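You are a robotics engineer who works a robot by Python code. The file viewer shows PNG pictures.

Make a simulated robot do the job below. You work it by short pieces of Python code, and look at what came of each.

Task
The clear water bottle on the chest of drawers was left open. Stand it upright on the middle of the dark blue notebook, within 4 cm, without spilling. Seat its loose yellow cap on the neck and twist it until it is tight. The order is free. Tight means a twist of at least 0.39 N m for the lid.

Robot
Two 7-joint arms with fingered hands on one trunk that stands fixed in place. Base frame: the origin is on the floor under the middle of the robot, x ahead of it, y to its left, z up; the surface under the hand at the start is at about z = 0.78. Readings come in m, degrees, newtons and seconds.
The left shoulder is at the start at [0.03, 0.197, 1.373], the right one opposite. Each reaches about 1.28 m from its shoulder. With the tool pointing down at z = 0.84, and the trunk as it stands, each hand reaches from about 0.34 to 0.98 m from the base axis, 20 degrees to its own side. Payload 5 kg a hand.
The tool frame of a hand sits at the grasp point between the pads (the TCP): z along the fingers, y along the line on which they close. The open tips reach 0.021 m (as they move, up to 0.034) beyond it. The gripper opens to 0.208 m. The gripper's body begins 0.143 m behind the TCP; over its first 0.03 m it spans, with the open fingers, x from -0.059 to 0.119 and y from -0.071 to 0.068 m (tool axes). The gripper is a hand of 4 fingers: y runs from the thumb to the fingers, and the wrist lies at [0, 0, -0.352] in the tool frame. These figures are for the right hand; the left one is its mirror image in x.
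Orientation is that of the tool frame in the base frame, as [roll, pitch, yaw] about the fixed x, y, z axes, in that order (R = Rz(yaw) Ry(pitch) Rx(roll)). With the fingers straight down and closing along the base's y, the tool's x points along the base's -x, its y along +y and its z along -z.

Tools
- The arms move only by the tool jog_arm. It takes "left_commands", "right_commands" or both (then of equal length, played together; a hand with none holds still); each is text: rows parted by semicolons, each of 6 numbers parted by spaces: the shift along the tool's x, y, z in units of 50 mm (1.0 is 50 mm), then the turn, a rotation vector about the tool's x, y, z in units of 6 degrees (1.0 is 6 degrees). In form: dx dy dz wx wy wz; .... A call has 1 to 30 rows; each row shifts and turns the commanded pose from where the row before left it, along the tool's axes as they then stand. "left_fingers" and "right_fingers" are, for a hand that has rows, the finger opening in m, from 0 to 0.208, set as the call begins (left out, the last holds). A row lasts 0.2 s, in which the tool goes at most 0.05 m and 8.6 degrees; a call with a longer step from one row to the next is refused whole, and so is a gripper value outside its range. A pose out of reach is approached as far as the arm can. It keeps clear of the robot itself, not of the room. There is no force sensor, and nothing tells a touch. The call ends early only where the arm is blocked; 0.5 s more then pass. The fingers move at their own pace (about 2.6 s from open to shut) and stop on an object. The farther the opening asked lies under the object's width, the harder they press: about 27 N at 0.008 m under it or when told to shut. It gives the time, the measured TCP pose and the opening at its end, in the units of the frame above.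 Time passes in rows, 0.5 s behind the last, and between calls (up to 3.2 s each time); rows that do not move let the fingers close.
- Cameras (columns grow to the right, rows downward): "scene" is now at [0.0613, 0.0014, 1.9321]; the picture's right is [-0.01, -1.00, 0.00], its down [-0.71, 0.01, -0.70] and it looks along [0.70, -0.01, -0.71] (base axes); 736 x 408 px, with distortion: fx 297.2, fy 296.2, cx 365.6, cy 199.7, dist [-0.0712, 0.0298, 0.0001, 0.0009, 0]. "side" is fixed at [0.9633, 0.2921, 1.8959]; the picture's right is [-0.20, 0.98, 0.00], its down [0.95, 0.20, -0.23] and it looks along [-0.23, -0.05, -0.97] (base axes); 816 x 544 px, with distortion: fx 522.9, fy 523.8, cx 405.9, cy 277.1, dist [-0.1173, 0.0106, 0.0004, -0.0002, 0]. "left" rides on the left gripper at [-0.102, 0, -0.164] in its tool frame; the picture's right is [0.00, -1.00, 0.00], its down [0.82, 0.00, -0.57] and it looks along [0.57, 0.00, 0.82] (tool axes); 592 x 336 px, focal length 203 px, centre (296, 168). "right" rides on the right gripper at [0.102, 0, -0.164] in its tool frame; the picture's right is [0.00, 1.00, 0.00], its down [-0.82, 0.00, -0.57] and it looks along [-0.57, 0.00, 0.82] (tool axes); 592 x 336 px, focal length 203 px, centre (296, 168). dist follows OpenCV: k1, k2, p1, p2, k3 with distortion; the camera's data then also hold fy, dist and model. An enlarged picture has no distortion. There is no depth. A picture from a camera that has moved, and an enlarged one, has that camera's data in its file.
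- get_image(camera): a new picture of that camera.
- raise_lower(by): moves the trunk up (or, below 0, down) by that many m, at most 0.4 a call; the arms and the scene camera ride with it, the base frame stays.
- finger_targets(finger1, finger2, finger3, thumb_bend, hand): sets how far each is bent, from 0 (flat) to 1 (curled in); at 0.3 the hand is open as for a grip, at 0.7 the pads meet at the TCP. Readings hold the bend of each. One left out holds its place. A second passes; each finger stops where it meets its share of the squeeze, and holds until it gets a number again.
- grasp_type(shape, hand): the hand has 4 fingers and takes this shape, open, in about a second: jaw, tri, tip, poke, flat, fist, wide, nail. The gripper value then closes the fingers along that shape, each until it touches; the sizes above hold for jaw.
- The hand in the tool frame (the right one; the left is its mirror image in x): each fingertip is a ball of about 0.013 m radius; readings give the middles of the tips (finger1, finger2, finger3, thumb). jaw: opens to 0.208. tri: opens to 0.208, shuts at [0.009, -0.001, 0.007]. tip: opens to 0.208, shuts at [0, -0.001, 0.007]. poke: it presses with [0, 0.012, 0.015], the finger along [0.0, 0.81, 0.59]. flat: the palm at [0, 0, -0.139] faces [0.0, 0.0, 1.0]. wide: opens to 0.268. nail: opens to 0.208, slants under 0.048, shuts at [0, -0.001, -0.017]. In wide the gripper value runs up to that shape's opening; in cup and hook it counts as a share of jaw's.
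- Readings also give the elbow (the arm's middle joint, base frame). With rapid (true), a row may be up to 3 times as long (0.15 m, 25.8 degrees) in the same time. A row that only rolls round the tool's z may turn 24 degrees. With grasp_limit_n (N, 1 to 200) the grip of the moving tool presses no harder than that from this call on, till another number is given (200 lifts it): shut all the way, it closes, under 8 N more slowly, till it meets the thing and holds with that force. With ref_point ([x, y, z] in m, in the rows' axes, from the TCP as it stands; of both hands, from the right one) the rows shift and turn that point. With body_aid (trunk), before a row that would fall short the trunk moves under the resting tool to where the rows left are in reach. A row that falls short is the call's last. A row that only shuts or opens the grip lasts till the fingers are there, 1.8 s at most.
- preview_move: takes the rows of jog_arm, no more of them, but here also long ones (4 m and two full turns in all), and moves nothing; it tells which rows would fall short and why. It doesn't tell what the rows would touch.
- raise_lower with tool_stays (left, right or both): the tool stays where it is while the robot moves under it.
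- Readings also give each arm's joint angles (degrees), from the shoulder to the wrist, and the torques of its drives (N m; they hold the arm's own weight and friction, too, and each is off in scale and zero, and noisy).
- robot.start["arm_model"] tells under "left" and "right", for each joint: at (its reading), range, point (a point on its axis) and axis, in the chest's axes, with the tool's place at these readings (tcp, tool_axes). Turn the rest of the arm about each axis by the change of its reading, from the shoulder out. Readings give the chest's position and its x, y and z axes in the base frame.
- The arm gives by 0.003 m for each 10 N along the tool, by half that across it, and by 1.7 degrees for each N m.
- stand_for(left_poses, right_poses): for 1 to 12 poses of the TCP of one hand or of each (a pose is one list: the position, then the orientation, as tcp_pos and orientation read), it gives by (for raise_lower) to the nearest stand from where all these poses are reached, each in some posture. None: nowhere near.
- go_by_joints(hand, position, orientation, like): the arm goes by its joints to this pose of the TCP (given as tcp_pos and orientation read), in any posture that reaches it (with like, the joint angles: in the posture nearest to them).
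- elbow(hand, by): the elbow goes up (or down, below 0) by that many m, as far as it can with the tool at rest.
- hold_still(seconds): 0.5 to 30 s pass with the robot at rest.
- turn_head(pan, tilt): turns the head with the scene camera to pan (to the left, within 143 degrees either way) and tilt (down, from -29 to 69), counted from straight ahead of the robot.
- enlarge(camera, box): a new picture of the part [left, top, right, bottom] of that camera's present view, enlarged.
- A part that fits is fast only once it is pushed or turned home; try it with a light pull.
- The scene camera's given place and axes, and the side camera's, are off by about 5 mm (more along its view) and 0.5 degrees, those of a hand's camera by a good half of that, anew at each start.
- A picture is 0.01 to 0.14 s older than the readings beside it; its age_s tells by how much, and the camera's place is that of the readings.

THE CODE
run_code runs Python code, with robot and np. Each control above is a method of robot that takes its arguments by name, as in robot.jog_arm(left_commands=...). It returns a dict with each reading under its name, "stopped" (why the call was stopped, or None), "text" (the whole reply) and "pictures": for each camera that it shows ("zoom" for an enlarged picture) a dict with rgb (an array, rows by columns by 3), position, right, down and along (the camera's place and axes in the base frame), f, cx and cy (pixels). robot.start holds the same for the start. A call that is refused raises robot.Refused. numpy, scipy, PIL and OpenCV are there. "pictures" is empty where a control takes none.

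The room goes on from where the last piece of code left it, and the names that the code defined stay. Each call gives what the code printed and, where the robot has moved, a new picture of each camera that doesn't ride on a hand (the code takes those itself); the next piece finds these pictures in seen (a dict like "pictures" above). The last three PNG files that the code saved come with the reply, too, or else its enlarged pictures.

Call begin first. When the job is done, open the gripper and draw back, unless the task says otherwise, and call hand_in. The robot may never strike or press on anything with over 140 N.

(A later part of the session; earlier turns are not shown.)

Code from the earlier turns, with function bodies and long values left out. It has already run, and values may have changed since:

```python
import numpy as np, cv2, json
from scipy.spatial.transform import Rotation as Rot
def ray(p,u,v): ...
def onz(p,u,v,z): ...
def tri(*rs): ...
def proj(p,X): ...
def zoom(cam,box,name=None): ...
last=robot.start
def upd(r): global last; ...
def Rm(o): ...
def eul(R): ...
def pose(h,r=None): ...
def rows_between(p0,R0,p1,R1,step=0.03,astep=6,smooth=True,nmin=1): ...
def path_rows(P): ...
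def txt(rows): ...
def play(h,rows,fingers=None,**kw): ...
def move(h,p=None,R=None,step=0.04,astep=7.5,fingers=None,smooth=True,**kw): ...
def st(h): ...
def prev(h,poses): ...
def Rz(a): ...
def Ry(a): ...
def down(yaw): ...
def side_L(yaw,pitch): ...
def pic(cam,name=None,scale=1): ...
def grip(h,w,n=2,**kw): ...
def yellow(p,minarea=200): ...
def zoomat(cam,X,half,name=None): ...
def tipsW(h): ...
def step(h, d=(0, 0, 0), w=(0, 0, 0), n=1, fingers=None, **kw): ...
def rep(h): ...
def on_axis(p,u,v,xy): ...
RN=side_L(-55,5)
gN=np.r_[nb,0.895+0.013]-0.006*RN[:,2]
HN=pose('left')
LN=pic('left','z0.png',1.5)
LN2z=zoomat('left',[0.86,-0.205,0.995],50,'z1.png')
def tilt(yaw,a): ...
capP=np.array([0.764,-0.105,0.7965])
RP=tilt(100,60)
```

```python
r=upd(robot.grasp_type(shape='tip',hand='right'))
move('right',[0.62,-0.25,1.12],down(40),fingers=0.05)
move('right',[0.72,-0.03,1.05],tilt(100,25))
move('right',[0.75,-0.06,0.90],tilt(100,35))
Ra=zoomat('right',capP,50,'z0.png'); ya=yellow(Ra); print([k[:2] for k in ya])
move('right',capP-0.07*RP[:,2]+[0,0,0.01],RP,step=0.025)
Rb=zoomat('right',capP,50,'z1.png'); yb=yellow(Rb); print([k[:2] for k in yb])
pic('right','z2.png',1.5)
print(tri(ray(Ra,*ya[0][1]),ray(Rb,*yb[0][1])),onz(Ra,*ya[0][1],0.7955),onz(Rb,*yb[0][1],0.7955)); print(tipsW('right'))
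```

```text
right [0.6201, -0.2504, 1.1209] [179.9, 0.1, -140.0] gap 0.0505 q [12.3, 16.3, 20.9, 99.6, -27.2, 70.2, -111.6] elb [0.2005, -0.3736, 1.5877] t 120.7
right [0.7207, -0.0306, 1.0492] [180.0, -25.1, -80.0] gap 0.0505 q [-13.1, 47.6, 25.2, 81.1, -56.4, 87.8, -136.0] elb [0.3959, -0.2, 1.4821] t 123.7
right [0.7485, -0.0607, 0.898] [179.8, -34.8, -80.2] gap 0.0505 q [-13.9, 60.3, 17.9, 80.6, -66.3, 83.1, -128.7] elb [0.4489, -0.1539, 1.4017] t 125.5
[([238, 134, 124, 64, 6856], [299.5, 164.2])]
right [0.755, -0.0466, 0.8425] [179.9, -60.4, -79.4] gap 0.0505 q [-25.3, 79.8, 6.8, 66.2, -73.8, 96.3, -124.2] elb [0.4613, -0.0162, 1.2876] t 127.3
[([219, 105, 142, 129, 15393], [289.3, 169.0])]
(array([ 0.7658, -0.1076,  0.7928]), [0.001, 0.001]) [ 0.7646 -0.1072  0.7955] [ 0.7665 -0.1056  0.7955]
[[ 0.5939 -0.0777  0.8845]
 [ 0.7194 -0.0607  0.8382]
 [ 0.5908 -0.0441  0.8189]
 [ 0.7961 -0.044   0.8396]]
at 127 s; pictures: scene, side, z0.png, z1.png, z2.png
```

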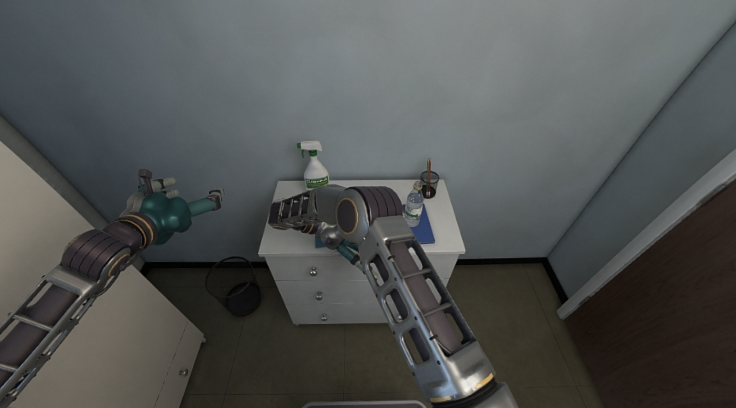

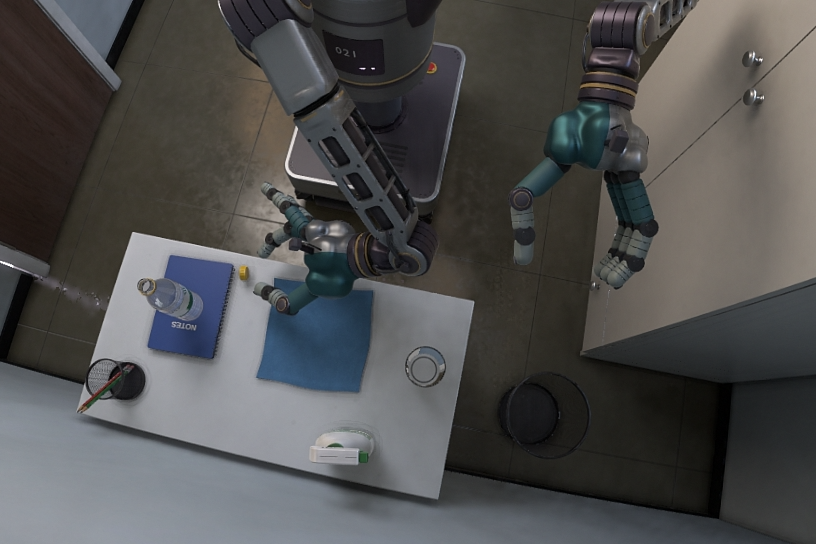

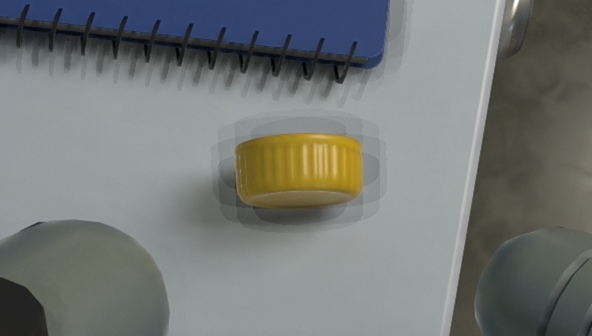

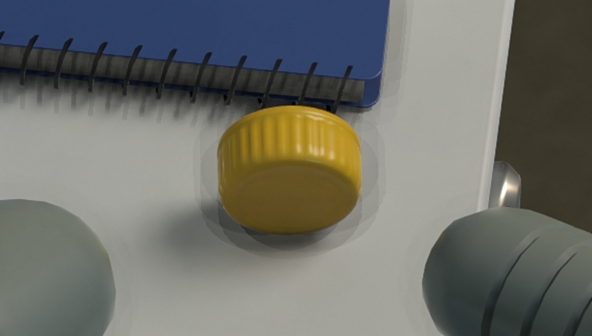

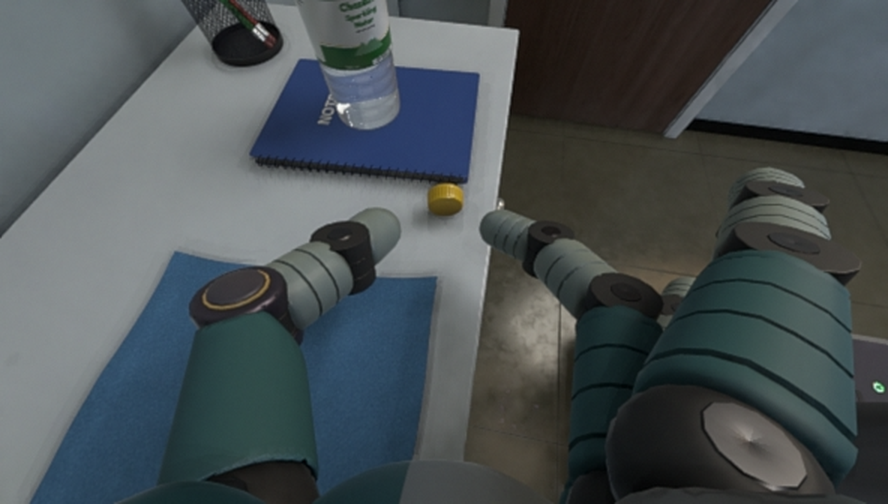

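```python
capP=np.array([0.7622,-0.1070,0.7965])
RP=tilt(100,60)
move('right',capP-0.007*RP[:,2]+[0,0,0.02],RP,step=0.015)
move('right',capP-0.007*RP[:,2]+[0,0,0.004],RP,step=0.008); rep('right'); print(tipsW('right'))
Rc=zoomat('right',capP,60,'z0.png'); yc=yellow(Rc); print([k[:2] for k in yc], onz(Rc,*yc[0][1],0.7955))
T=tipsW('right'); print(proj(Rc,T[1]),proj(Rc,T[3]))
zoomat('side',capP,40,'z1.png');
```

```text
right [0.7596, -0.0996, 0.8197] [-180.0, -59.8, -80.0] gap 0.0505 q [-21.5, 77.7, 5.8, 71.1, -75.7, 92.7, -122.2] elb [0.4699, -0.0522, 1.289] t 129.0
right [0.7636, -0.1011, 0.8046] [-179.3, -60.0, -80.8] gap 0.0505 q [-21.3, 79.4, 5.2, 69.8, -76.0, 92.1, -121.7] elb [0.4719, -0.0468, 1.2737] t 130.1
[0.7636, -0.1011, 0.8046] [-179.3, -60.0, -80.8] gap 0.0505 f2 [-0.0001, 0.0376, 0.0085] th [-0.0001, -0.0409, 0.0057] tq [-19.14, -55.86, 4.58, -13.26, -1.89, 3.81, -0.28]
[[ 0.6019 -0.1305  0.8455]
 [ 0.7278 -0.1147  0.8   ]
 [ 0.5995 -0.0963  0.7801]
 [ 0.8048 -0.0989  0.8019]]
[([209, 114, 152, 126, 16143], [284.0, 176.8])] [ 0.7654 -0.1053  0.7955]
[476.0654 152.2226] [ 82.6416 160.6545]
at 130 s; pictures: scene, side, z0.png, z1.png
```

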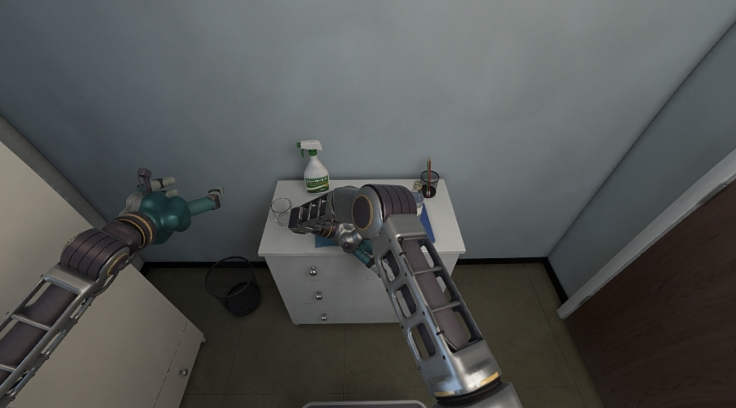

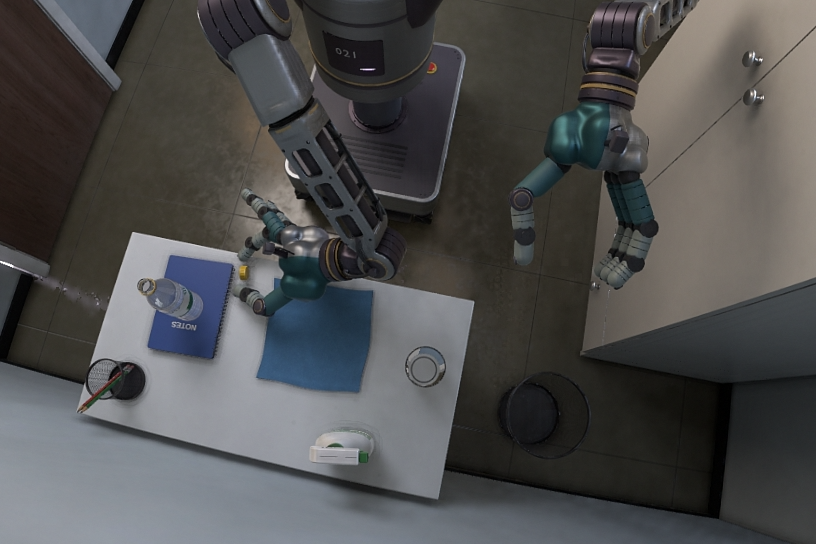

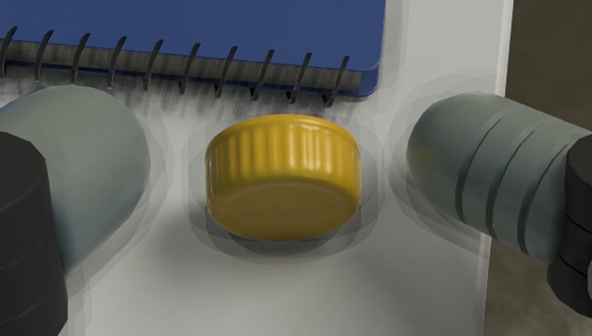

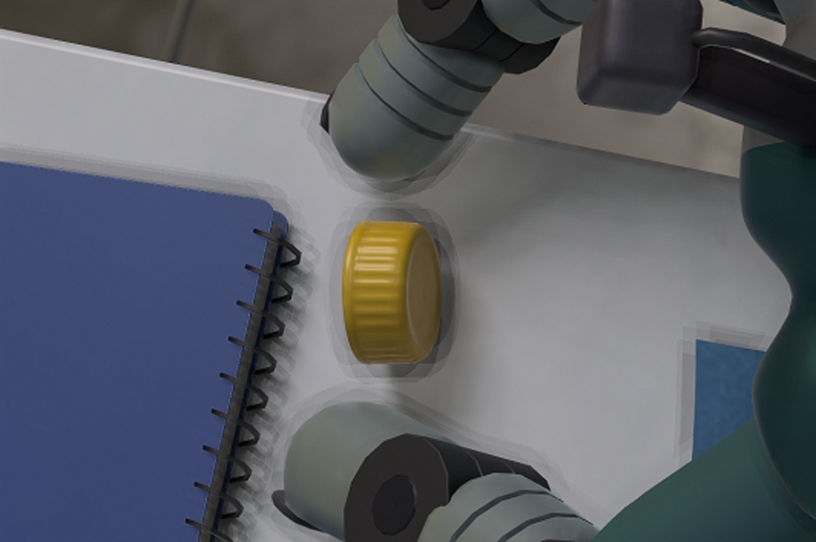

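```python
p,R=pose('right')
step('right',np.array([-0.0007,0.001,-0.003]),(0,0,-1.5),n=2); rep('right')
for i in range(3):
    step('right',(0,0,-0.001)); rep('right')
    if last['right_joint torques'][5]<3.45: break
print(tipsW('right'))
Rc=zoomat('right',capP,60,'z0.png')
zoomat('side',capP,40,'z1.png');
```

```text
[0.7623, -0.0992, 0.8005] [-179.6, -59.9, -82.2] gap 0.0505 f2 [-0.0001, 0.0376, 0.0085] th [-0.0001, -0.0409, 0.0057] tq [-19.42, -55.44, 4.79, -13.89, -1.76, 3.9, -0.3]
[0.7621, -0.0993, 0.8003] [-179.6, -60.1, -82.1] gap 0.0505 f2 [-0.0001, 0.0376, 0.0085] th [-0.0001, -0.0409, 0.0057] tq [-20.1, -56.83, 4.27, -13.54, -2.06, 3.84, -0.29]
[0.7608, -0.0989, 0.8002] [-179.6, -60.1, -82.1] gap 0.0505 f2 [-0.0001, 0.0376, 0.0085] th [-0.0001, -0.0409, 0.0057] tq [-20.14, -56.83, 4.0, -13.93, -1.85, 3.92, -0.27]
[0.761, -0.0989, 0.7997] [-179.4, -60.1, -82.2] gap 0.0505 f2 [-0.0001, 0.0376, 0.0085] th [-0.0001, -0.0409, 0.0057] tq [-19.13, -54.14, 4.52, -13.77, -1.45, 3.21, -0.4]
[[ 0.5986 -0.124   0.8407]
 [ 0.7249 -0.1116  0.7952]
 [ 0.5971 -0.0899  0.7753]
 [ 0.8022 -0.0978  0.797 ]]
at 133 s; pictures: scene, side, z0.png, z1.png
```

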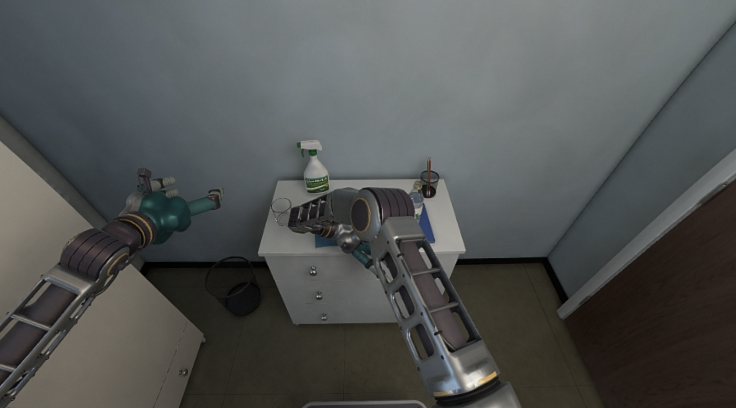

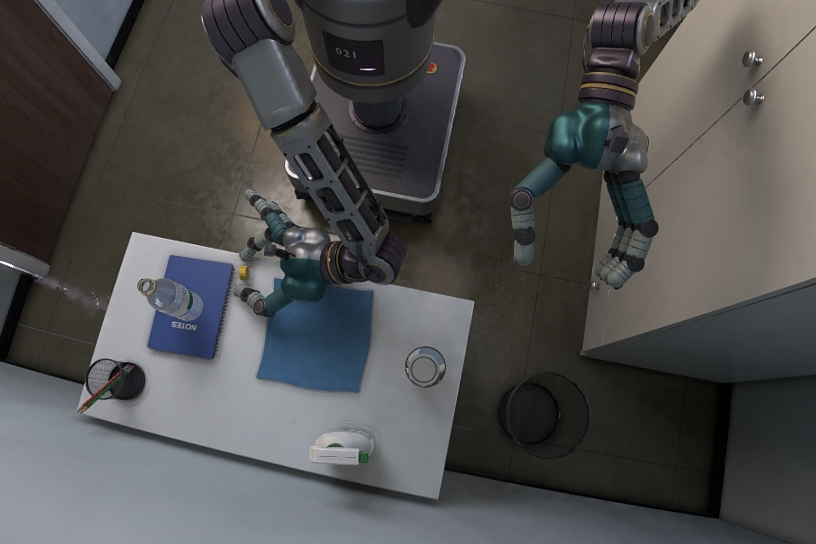

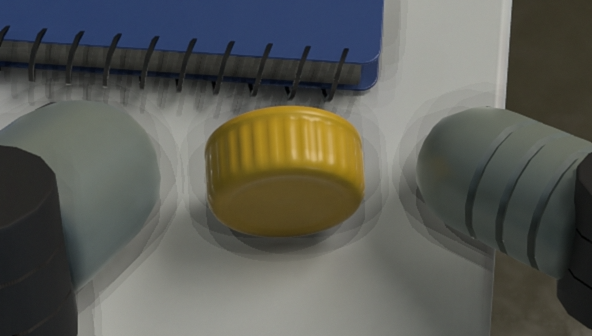

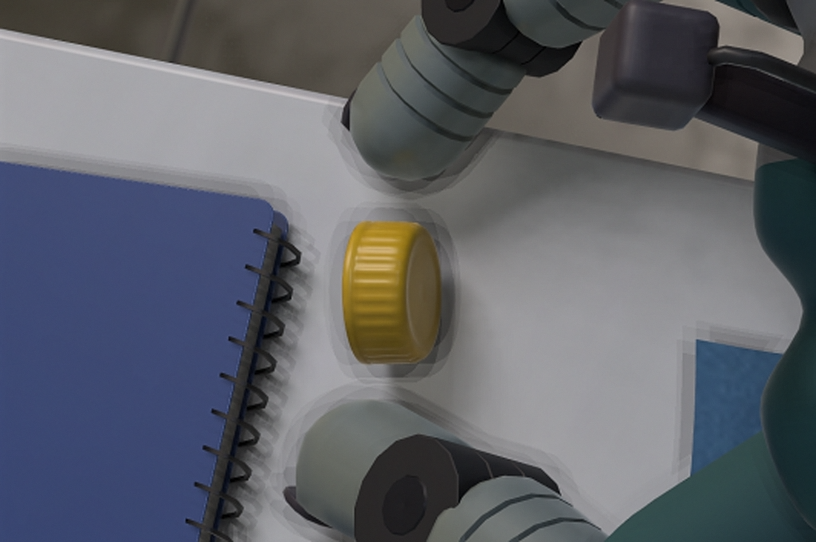

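```python
step('right',(0,-0.0003,0.0012),(0,0,-0.8)); rep('right')
grip('right',0.036,2,grasp_limit_n=6)
grip('right',0.018,5,grasp_limit_n=10); rep('right')
Rd=zoomat('right',capP,60,'z0.png'); PICK=pose('right')
step('right',(0.002,0.003,0.006),n=2); rep('right')
p,R=pose('right'); capT=np.array([0,-0.001,0.007])
Re=zoomat('right',p+R@capT,60,'z1.png')
zoomat('side',capP,40,'z2.png');
```

```text
[0.7621, -0.1009, 0.8003] [-179.2, -60.1, -83.0] gap 0.0503 f2 [-0.0001, 0.0376, 0.0085] th [-0.0001, -0.0409, 0.0057] tq [-18.98, -55.34, 5.01, -13.87, -1.69, 3.8, -0.33]
right gap 0.0354 bend [0.0, 0.63, 0.01, 0.63] tips [[0.0373, 0.1622, -0.0166], [-0.0002, 0.0307, 0.0077], [-0.0368, 0.1601, -0.0155], [0.0002, -0.0327, 0.007]]
right gap 0.0289 bend [0.11, 0.65, 0.13, 0.64] tips [[0.0367, 0.1451, -0.0038], [0.0004, 0.0264, 0.0087], [-0.0373, 0.1441, -0.0047], [-0.0004, -0.0289, 0.0053]]
[0.7618, -0.101, 0.8004] [-179.2, -60.1, -82.9] gap 0.0289 f2 [0.0004, 0.0264, 0.0087] th [-0.0004, -0.0289, 0.0053] tq [-19.47, -56.08, 4.58, -13.71, -1.84, 3.92, -0.25]
[0.7629, -0.0967, 0.8048] [-179.4, -60.2, -82.8] gap 0.029 f2 [0.0004, 0.0264, 0.0087] th [-0.0004, -0.0289, 0.0053] tq [-20.05, -56.93, 4.11, -13.75, -1.99, 3.93, -0.27]
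at 137 s; pictures: scene, side, z0.png, z1.png, z2.png
```

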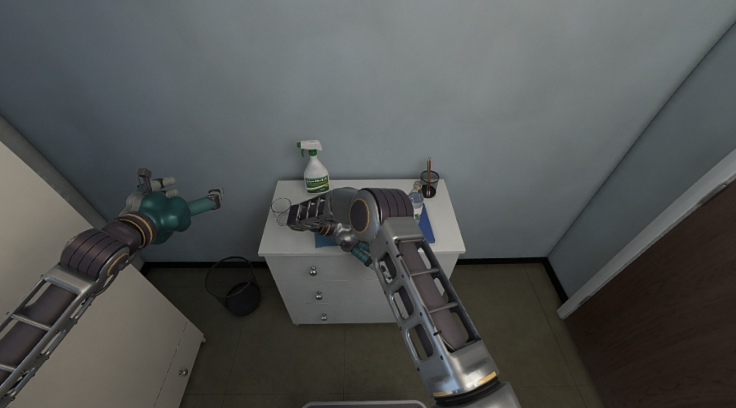

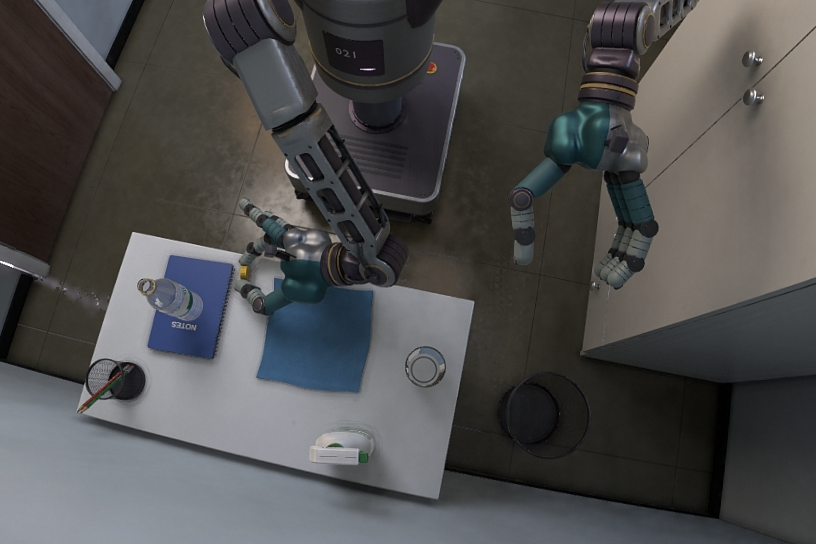

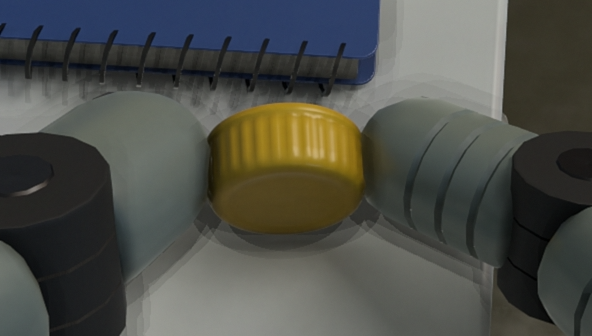

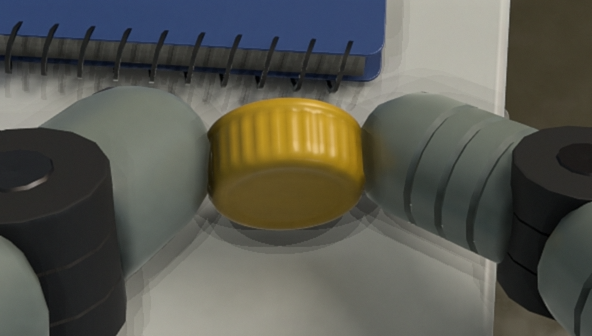

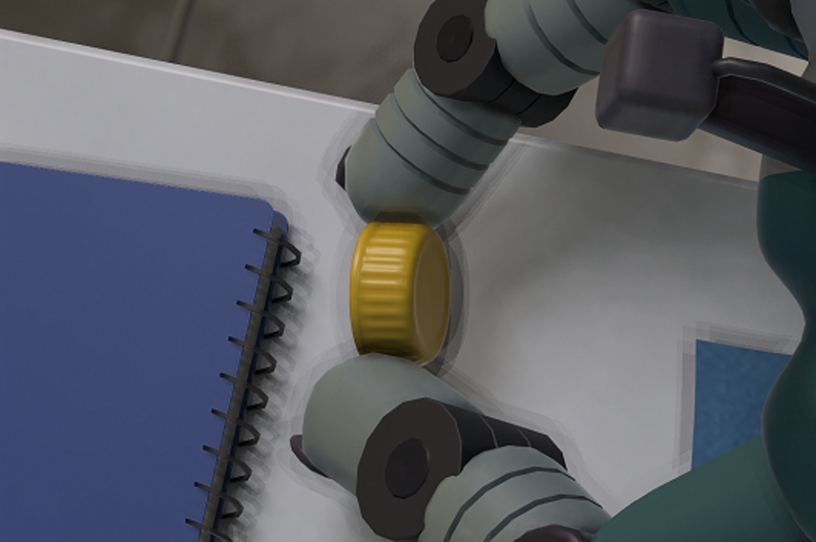

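```python
def capview(name=None):
    return zoom('right',[240,120,350,182],name)
def capstat(P):
    y=yellow(P); return y[0][:2] if y else None
k0=capview('z0.png'); print(capstat(k0))
move('right',[0.78,-0.06,0.86],tilt(97,55),step=0.02)
print(capstat(capview()))
prev('right',[([0.83,0.03,0.86],tilt(90,10)),([0.83,0.03,0.85],tilt(85,-30))])
move('right',[0.81,0.0,0.86],tilt(90,20),step=0.02,astep=6)
print(capstat(capview()))
upd(robot.hold_still(seconds=6))
k1=capview('z1.png'); print(capstat(k1)); rep('right')
```

```text
([209, 113, 175, 143, 20338], [292.3, 183.7])
right [0.7803, -0.0611, 0.8604] [179.5, -54.8, -82.7] gap 0.0274 q [-22.6, 77.5, 8.0, 61.5, -71.0, 95.6, -128.9] elb [0.4672, -0.0421, 1.2942] t 139.0
([211, 113, 167, 141, 19569], [293.3, 182.6])
every row is in reach
right fingertips at the last pose, as now bent (base frame): [[0.693, 0.012, 0.831], [0.804, 0.037, 0.844], [0.704, 0.077, 0.866], [0.86, 0.031, 0.846]]
right [0.8129, 0.0003, 0.8619] [180.0, -20.1, -90.2] gap 0.0292 q [-10.6, 69.0, 22.7, 60.2, -58.4, 82.1, -132.8] elb [0.4795, -0.1455, 1.3316] t 141.3
([210, 113, 168, 143, 20093], [292.4, 184.2])
([210, 114, 166, 142, 20040], [291.1, 184.5])
[0.813, 0.0004, 0.8619] [-180.0, -20.1, -90.1] gap 0.0293 f2 [0.0003, 0.0263, 0.008] th [0.0002, -0.0287, 0.0049] tq [-20.85, -57.21, 11.49, -15.07, -0.76, 1.49, -0.08]
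at 147 s; pictures: scene, side, z0.png, z1.png
```

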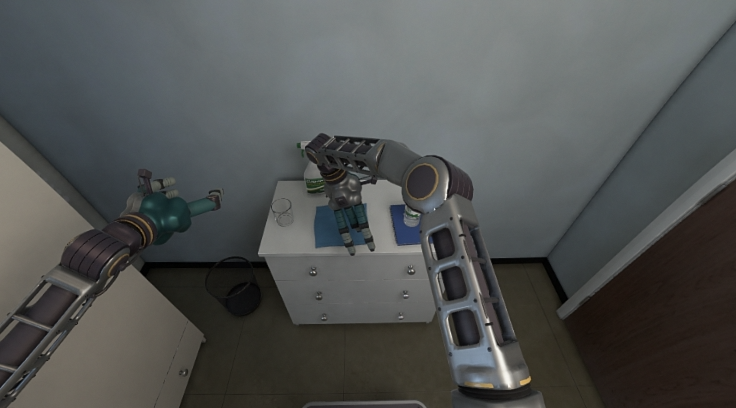

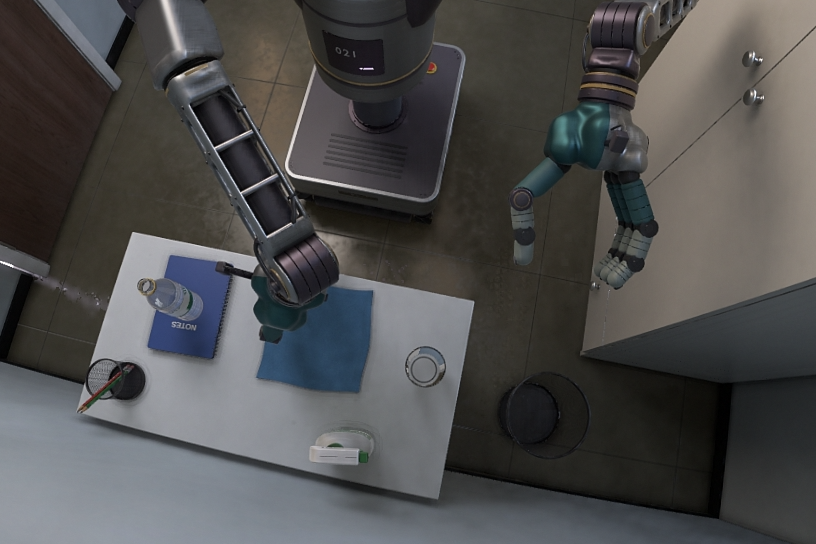

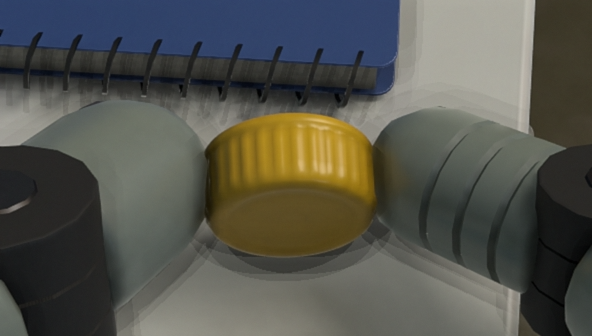

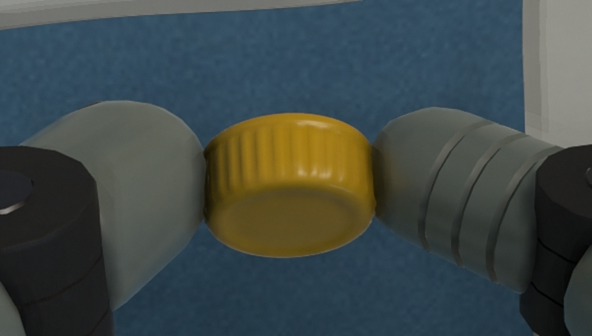

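```python
o_t=PICK[1].T@np.array([np.sin(np.radians(8.5)),-np.cos(np.radians(8.5)),0]); print(o_t)
def level(R,o_t):
    o=R@o_t; ax=np.cross(o,[0,0,-1]); a=np.arcsin(np.linalg.norm(ax))
    return Rot.from_rotvec(ax/np.linalg.norm(ax)*a).as_matrix()@R
RS=level(tilt(90,-30),o_t); print(eul(RS))
print('neck by left',tri(ray(LN2z,309,112),ray(LN,300.5,32)),onz(LN2z,309,112,1.005))
move('right',[0.81,0.0,1.07],tilt(90,5),step=0.03)
move('right',[0.86,-0.205,1.075],RS,step=0.025,astep=6)
print(capstat(capview()))
R1=pic('right','z0.png',1.5)
R1z=zoomat('right',[0.86,-0.205,1.02],100,'z1.png')
zoomat('scene',[0.86,-0.205,1.03],40,'z2.png');
```

```text
[ 0.4983 -0.0123  0.8669]
[179.18515037045236, 29.890165608057185, -90.40675357734335]
neck by left (array([ 0.8572, -0.2042,  1.0059]), [0.0001, 0.0001]) [ 0.86   -0.2083  1.005 ]
right [0.8066, 0.0017, 1.0696] [-179.8, -4.9, -90.1] gap 0.0294 q [-6.0, 54.0, 32.4, 59.7, -47.4, 87.6, -141.6] elb [0.4341, -0.2214, 1.4323] t 150.0
right [0.8607, -0.2069, 1.0743] [179.2, 29.7, -90.4] gap 0.0274 q [24.4, 55.7, 47.0, 47.8, -27.4, 86.8, -171.9] elb [0.4181, -0.414, 1.3591] t 153.1
([209, 113, 166, 143, 19107], [290.2, 184.8])
at 153 s; pictures: scene, side, z0.png, z1.png, z2.png
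```

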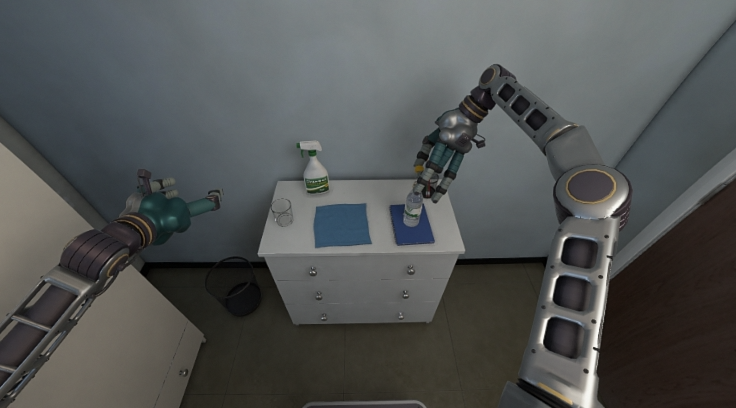

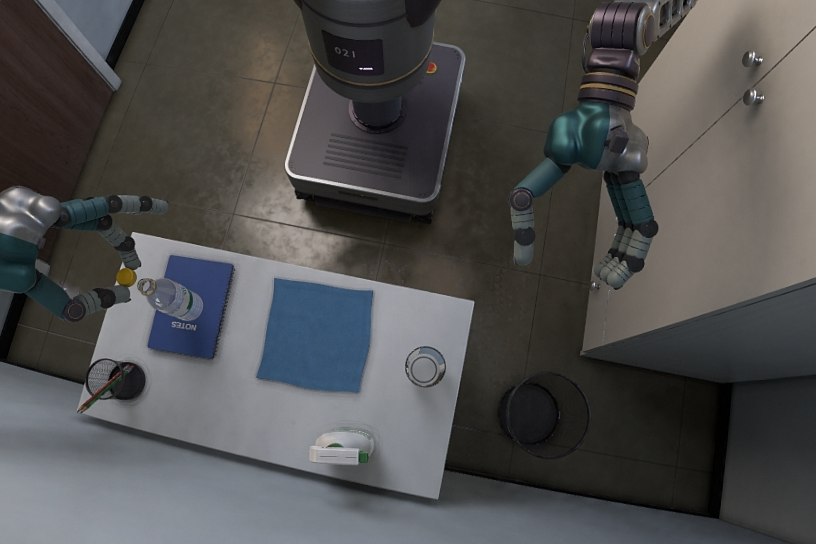

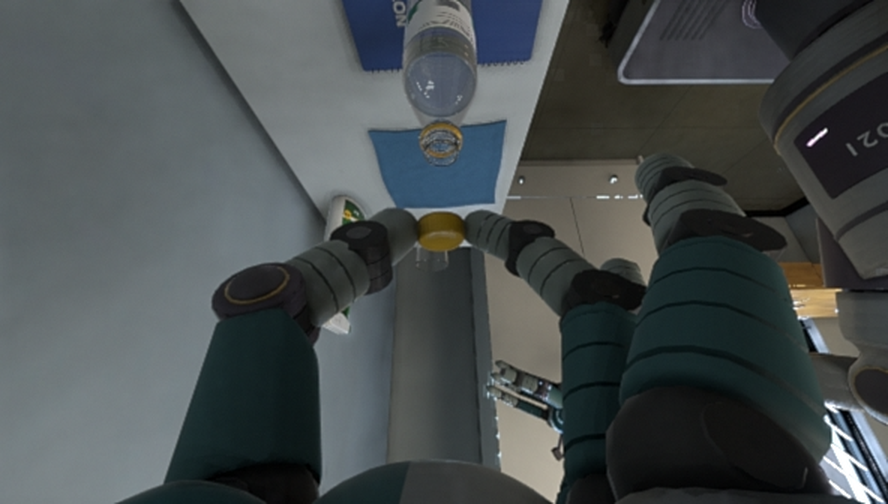

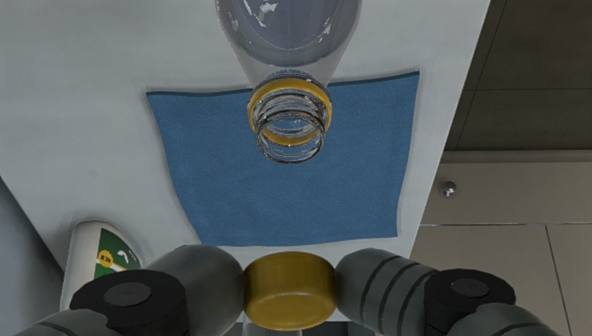

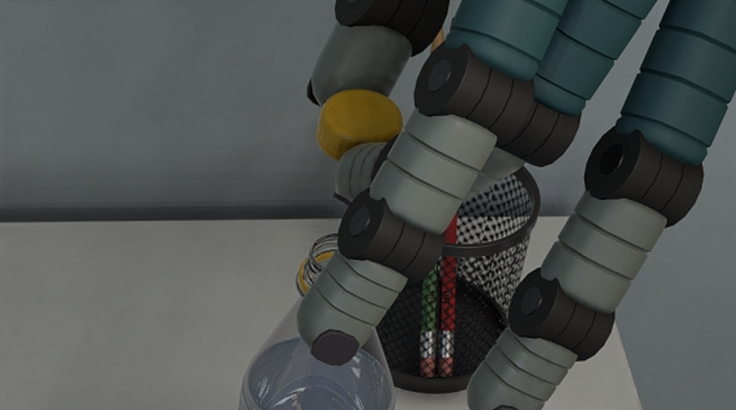

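```python
RS=Rz(-12)@RS
move('right',[0.86,-0.207,1.075],RS,step=0.02,astep=6)
RN=side_L(-60,5); bxy=np.array([0.8605,-0.2045])
gN=np.r_[bxy,0.905]-0.007*RN[:,2]
move('left',[0.72,0.12,1.03],side_L(-45,8),fingers=0.11)
move('left',gN-0.09*RN[:,2]+[0,0,0.005],RN,step=0.035)
move('left',gN,RN,step=0.015)
pic('left','z0.png',1.5)
Sz=zoomat('side',[0.86,-0.2,0.93],80,'z1.png')
print(capstat(capview())); print(tipsW('left'))
```

```text
right [0.8605, -0.2073, 1.0741] [178.9, 29.9, -102.7] gap 0.0277 q [28.6, 50.0, 46.3, 59.8, -25.4, 75.3, -159.9] elb [0.3845, -0.4417, 1.3829] t 154.5
left [0.7195, 0.1179, 1.0301] [178.4, 82.0, 133.5] gap 0.1091 q [83.8, 93.4, 88.0, 128.6, 76.5, -22.5, -95.2] elb [0.1254, 0.6274, 0.9826] t 157.9
left [0.8127, -0.1194, 0.9179] [-177.7, 84.9, 122.1] gap 0.1091 q [57.4, 105.8, 78.3, 103.0, 101.8, -17.2, -132.9] elb [0.3131, 0.4912, 0.9163] t 160.9
left [0.8571, -0.1987, 0.905] [-179.6, 85.0, 120.3] gap 0.1091 q [46.8, 107.6, 77.5, 93.7, 100.4, -13.0, -131.9] elb [0.368, 0.4281, 0.9286] t 163.8
([211, 114, 165, 143, 19479], [292.3, 185.3])
[[ 0.922  -0.1745  0.9412]
 [ 0.9198 -0.1716  0.9041]
 [ 0.9177 -0.1691  0.868 ]
 [ 0.7997 -0.2389  0.9043]]
at 164 s; pictures: scene, side, z0.png, z1.png
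```

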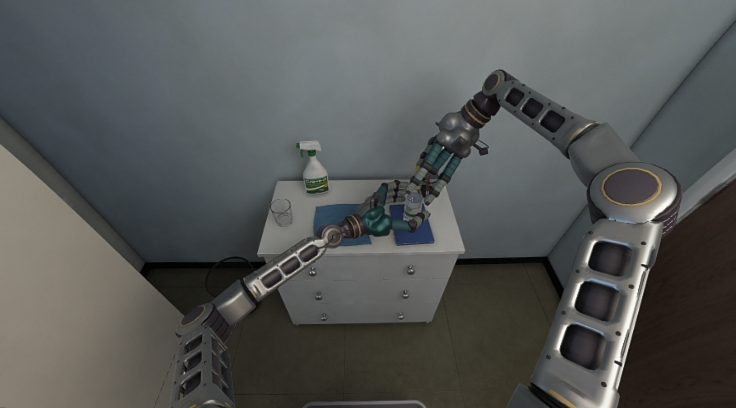

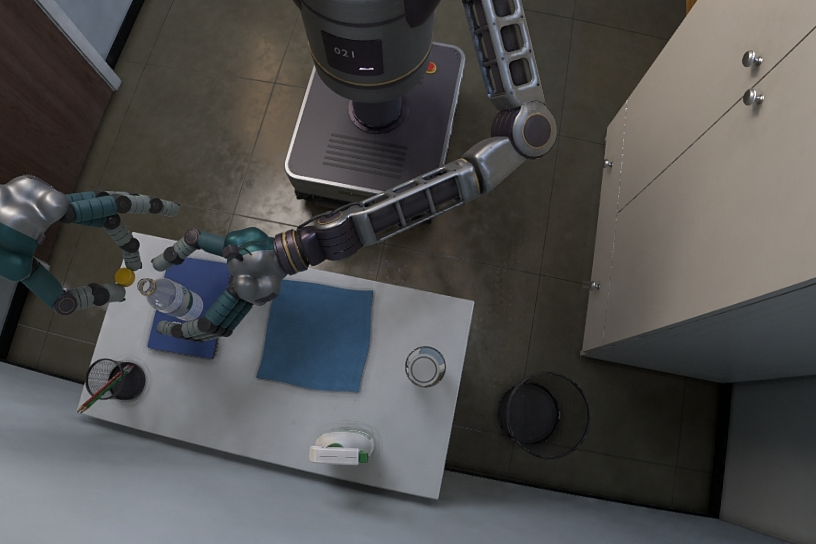

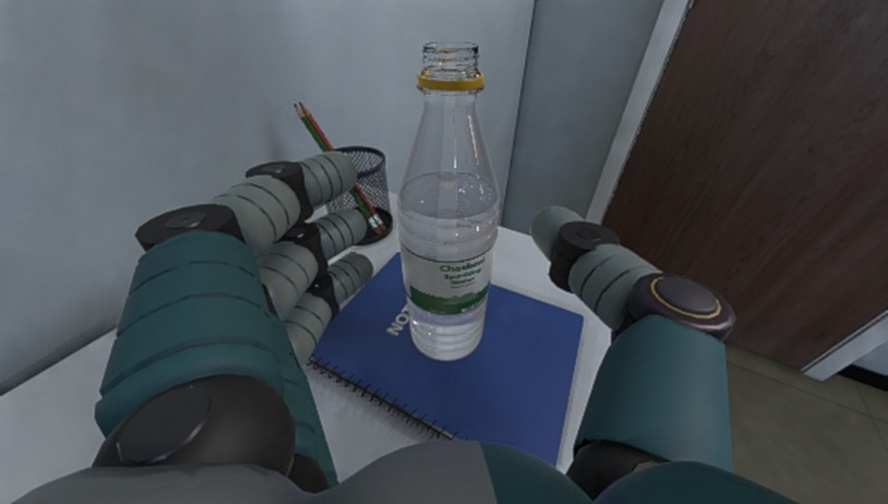

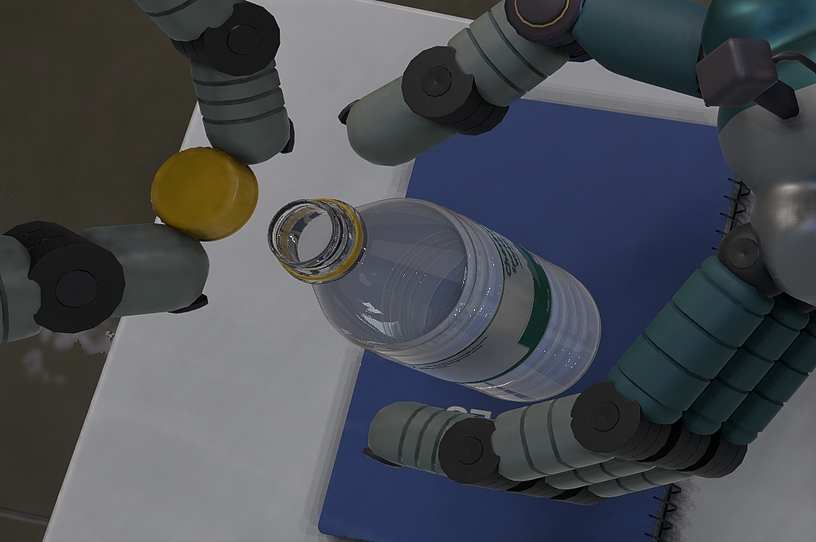

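```python
grip('left',0.070,3,grasp_limit_n=18)
grip('left',0.0,1,grasp_limit_n=18); rep('left')
move('right',np.array([0.860,-0.206,1.026])-RS@capT,RS,step=0.012); rep('right')
def views(tag=''):
    global VL,VR,VS
    VL=zoom('left',[250,0,350,57],'z0.png')
    VR=zoom('right',[244,112,344,169],'z1.png')
    VS=zoomat('side',[0.86,-0.207,1.01],30,'z2.png')
views()
```

```text
left gap 0.0716 bend [0.56, 0.56, 0.56, 0.56] tips [[-0.037, 0.0475, 0.0081], [-0.0002, 0.0479, 0.0068], [0.0371, 0.0481, 0.0076], [-0.0002, -0.0514, 0.005]]
left gap 0.0577 bend [0.61, 0.59, 0.59, 0.58] tips [[-0.0376, 0.0372, 0.0079], [0.0001, 0.0414, 0.0079], [0.037, 0.0414, 0.0074], [-0.001, -0.0449, 0.0046]]
[0.8571, -0.1987, 0.9048] [-179.3, 85.0, 120.8] gap 0.0577 f2 [0.0001, 0.0414, 0.0079] th [-0.001, -0.0449, 0.0046] tq [-14.8, -29.91, 25.07, 12.0, 0.96, 3.79, -0.08]
right [0.8579, -0.2079, 1.0323] [179.4, 30.2, -102.4] gap 0.0289 q [30.5, 50.7, 45.9, 64.1, -25.9, 70.6, -160.6] elb [0.3785, -0.4551, 1.3776] t 169.4
[0.8579, -0.2079, 1.0323] [179.4, 30.2, -102.4] gap 0.0289 f2 [0.0003, 0.0263, 0.008] th [-0.0001, -0.0289, 0.0056] tq [-19.83, -53.26, 18.78, -13.82, 2.65, -0.6, 0.11]
at 169 s; pictures: scene, side, z0.png, z1.png, z2.png
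```

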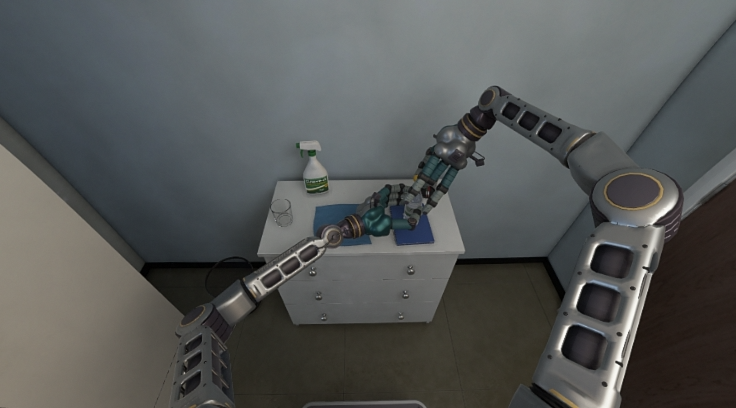

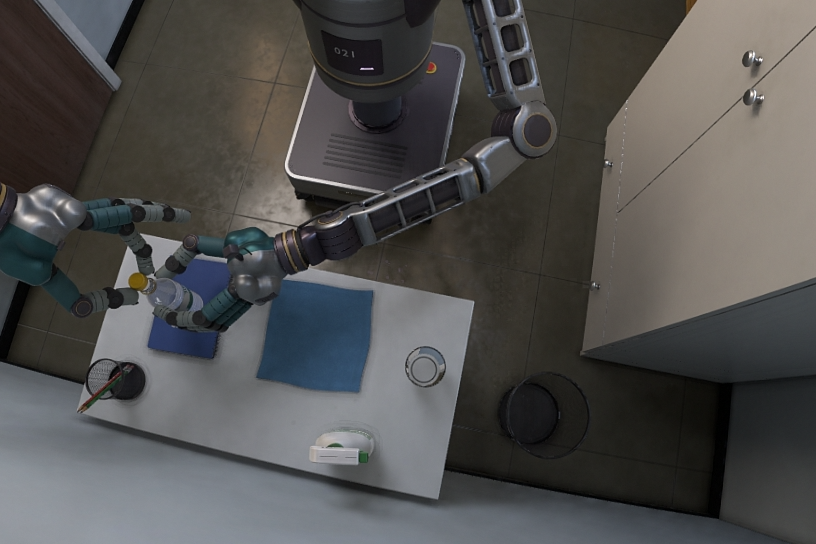

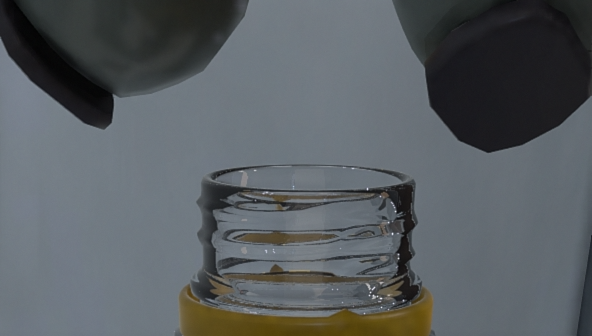

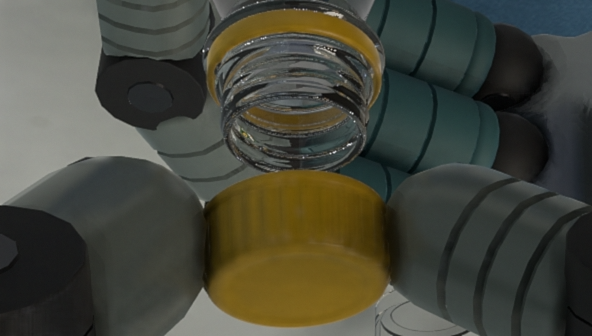

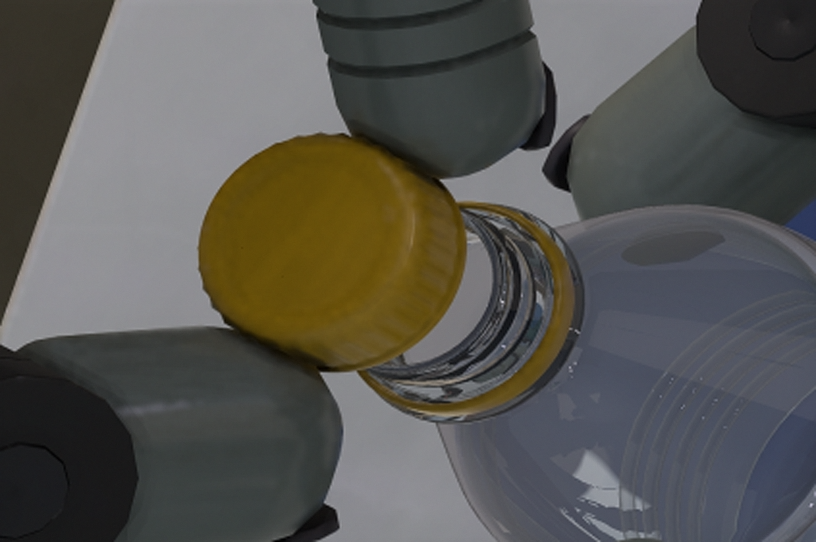

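```python
VL0,VR0,VS0=VL,VR,VS
step('right',(0,0,-0.009),n=3); rep('right')
views()
for V in (VL,VR,VS): print({a:b for a,b in V.items() if a!='rgb'})
```

```text
[0.8569, -0.2068, 1.0224] [179.3, 30.3, -102.4] gap 0.0289 f2 [0.0003, 0.0263, 0.008] th [-0.0001, -0.0289, 0.0056] tq [-19.16, -54.99, 19.56, -14.01, 2.67, -0.67, 0.15]
{'position': array([ 0.7797, -0.0647,  1.0215]), 'right': array([-0.865 , -0.5019,  0.0042]), 'down': array([-0.3244,  0.5526, -0.7677]), 'along': array([ 0.3829, -0.6654, -0.6408]), 'f': 1198.4, 'cx': 272.4, 'cy': 990.3, 'age_s': 0.097}
{'position': array([ 0.8231, -0.3742,  1.1155]), 'right': array([-0.9768,  0.2138,  0.0112]), 'down': array([0.1001, 0.4095, 0.9068]), 'along': array([ 0.1893,  0.8869, -0.4215]), 'f': 1198.4, 'cx': 307.8, 'cy': 330.1, 'age_s': 0.09}
{'position': array([0.9633, 0.2921, 1.8959]), 'right': array([-0.201 ,  0.9796,  0.    ]), 'down': array([ 0.9524,  0.1954, -0.2339]), 'along': array([-0.2292, -0.047 , -0.9723]), 'f': 6467.9, 'cx': 3753.5, 'cy': 195.6, 'age_s': 0.072}
at 170 s; pictures: scene, side, z0.png, z1.png, z2.png
```

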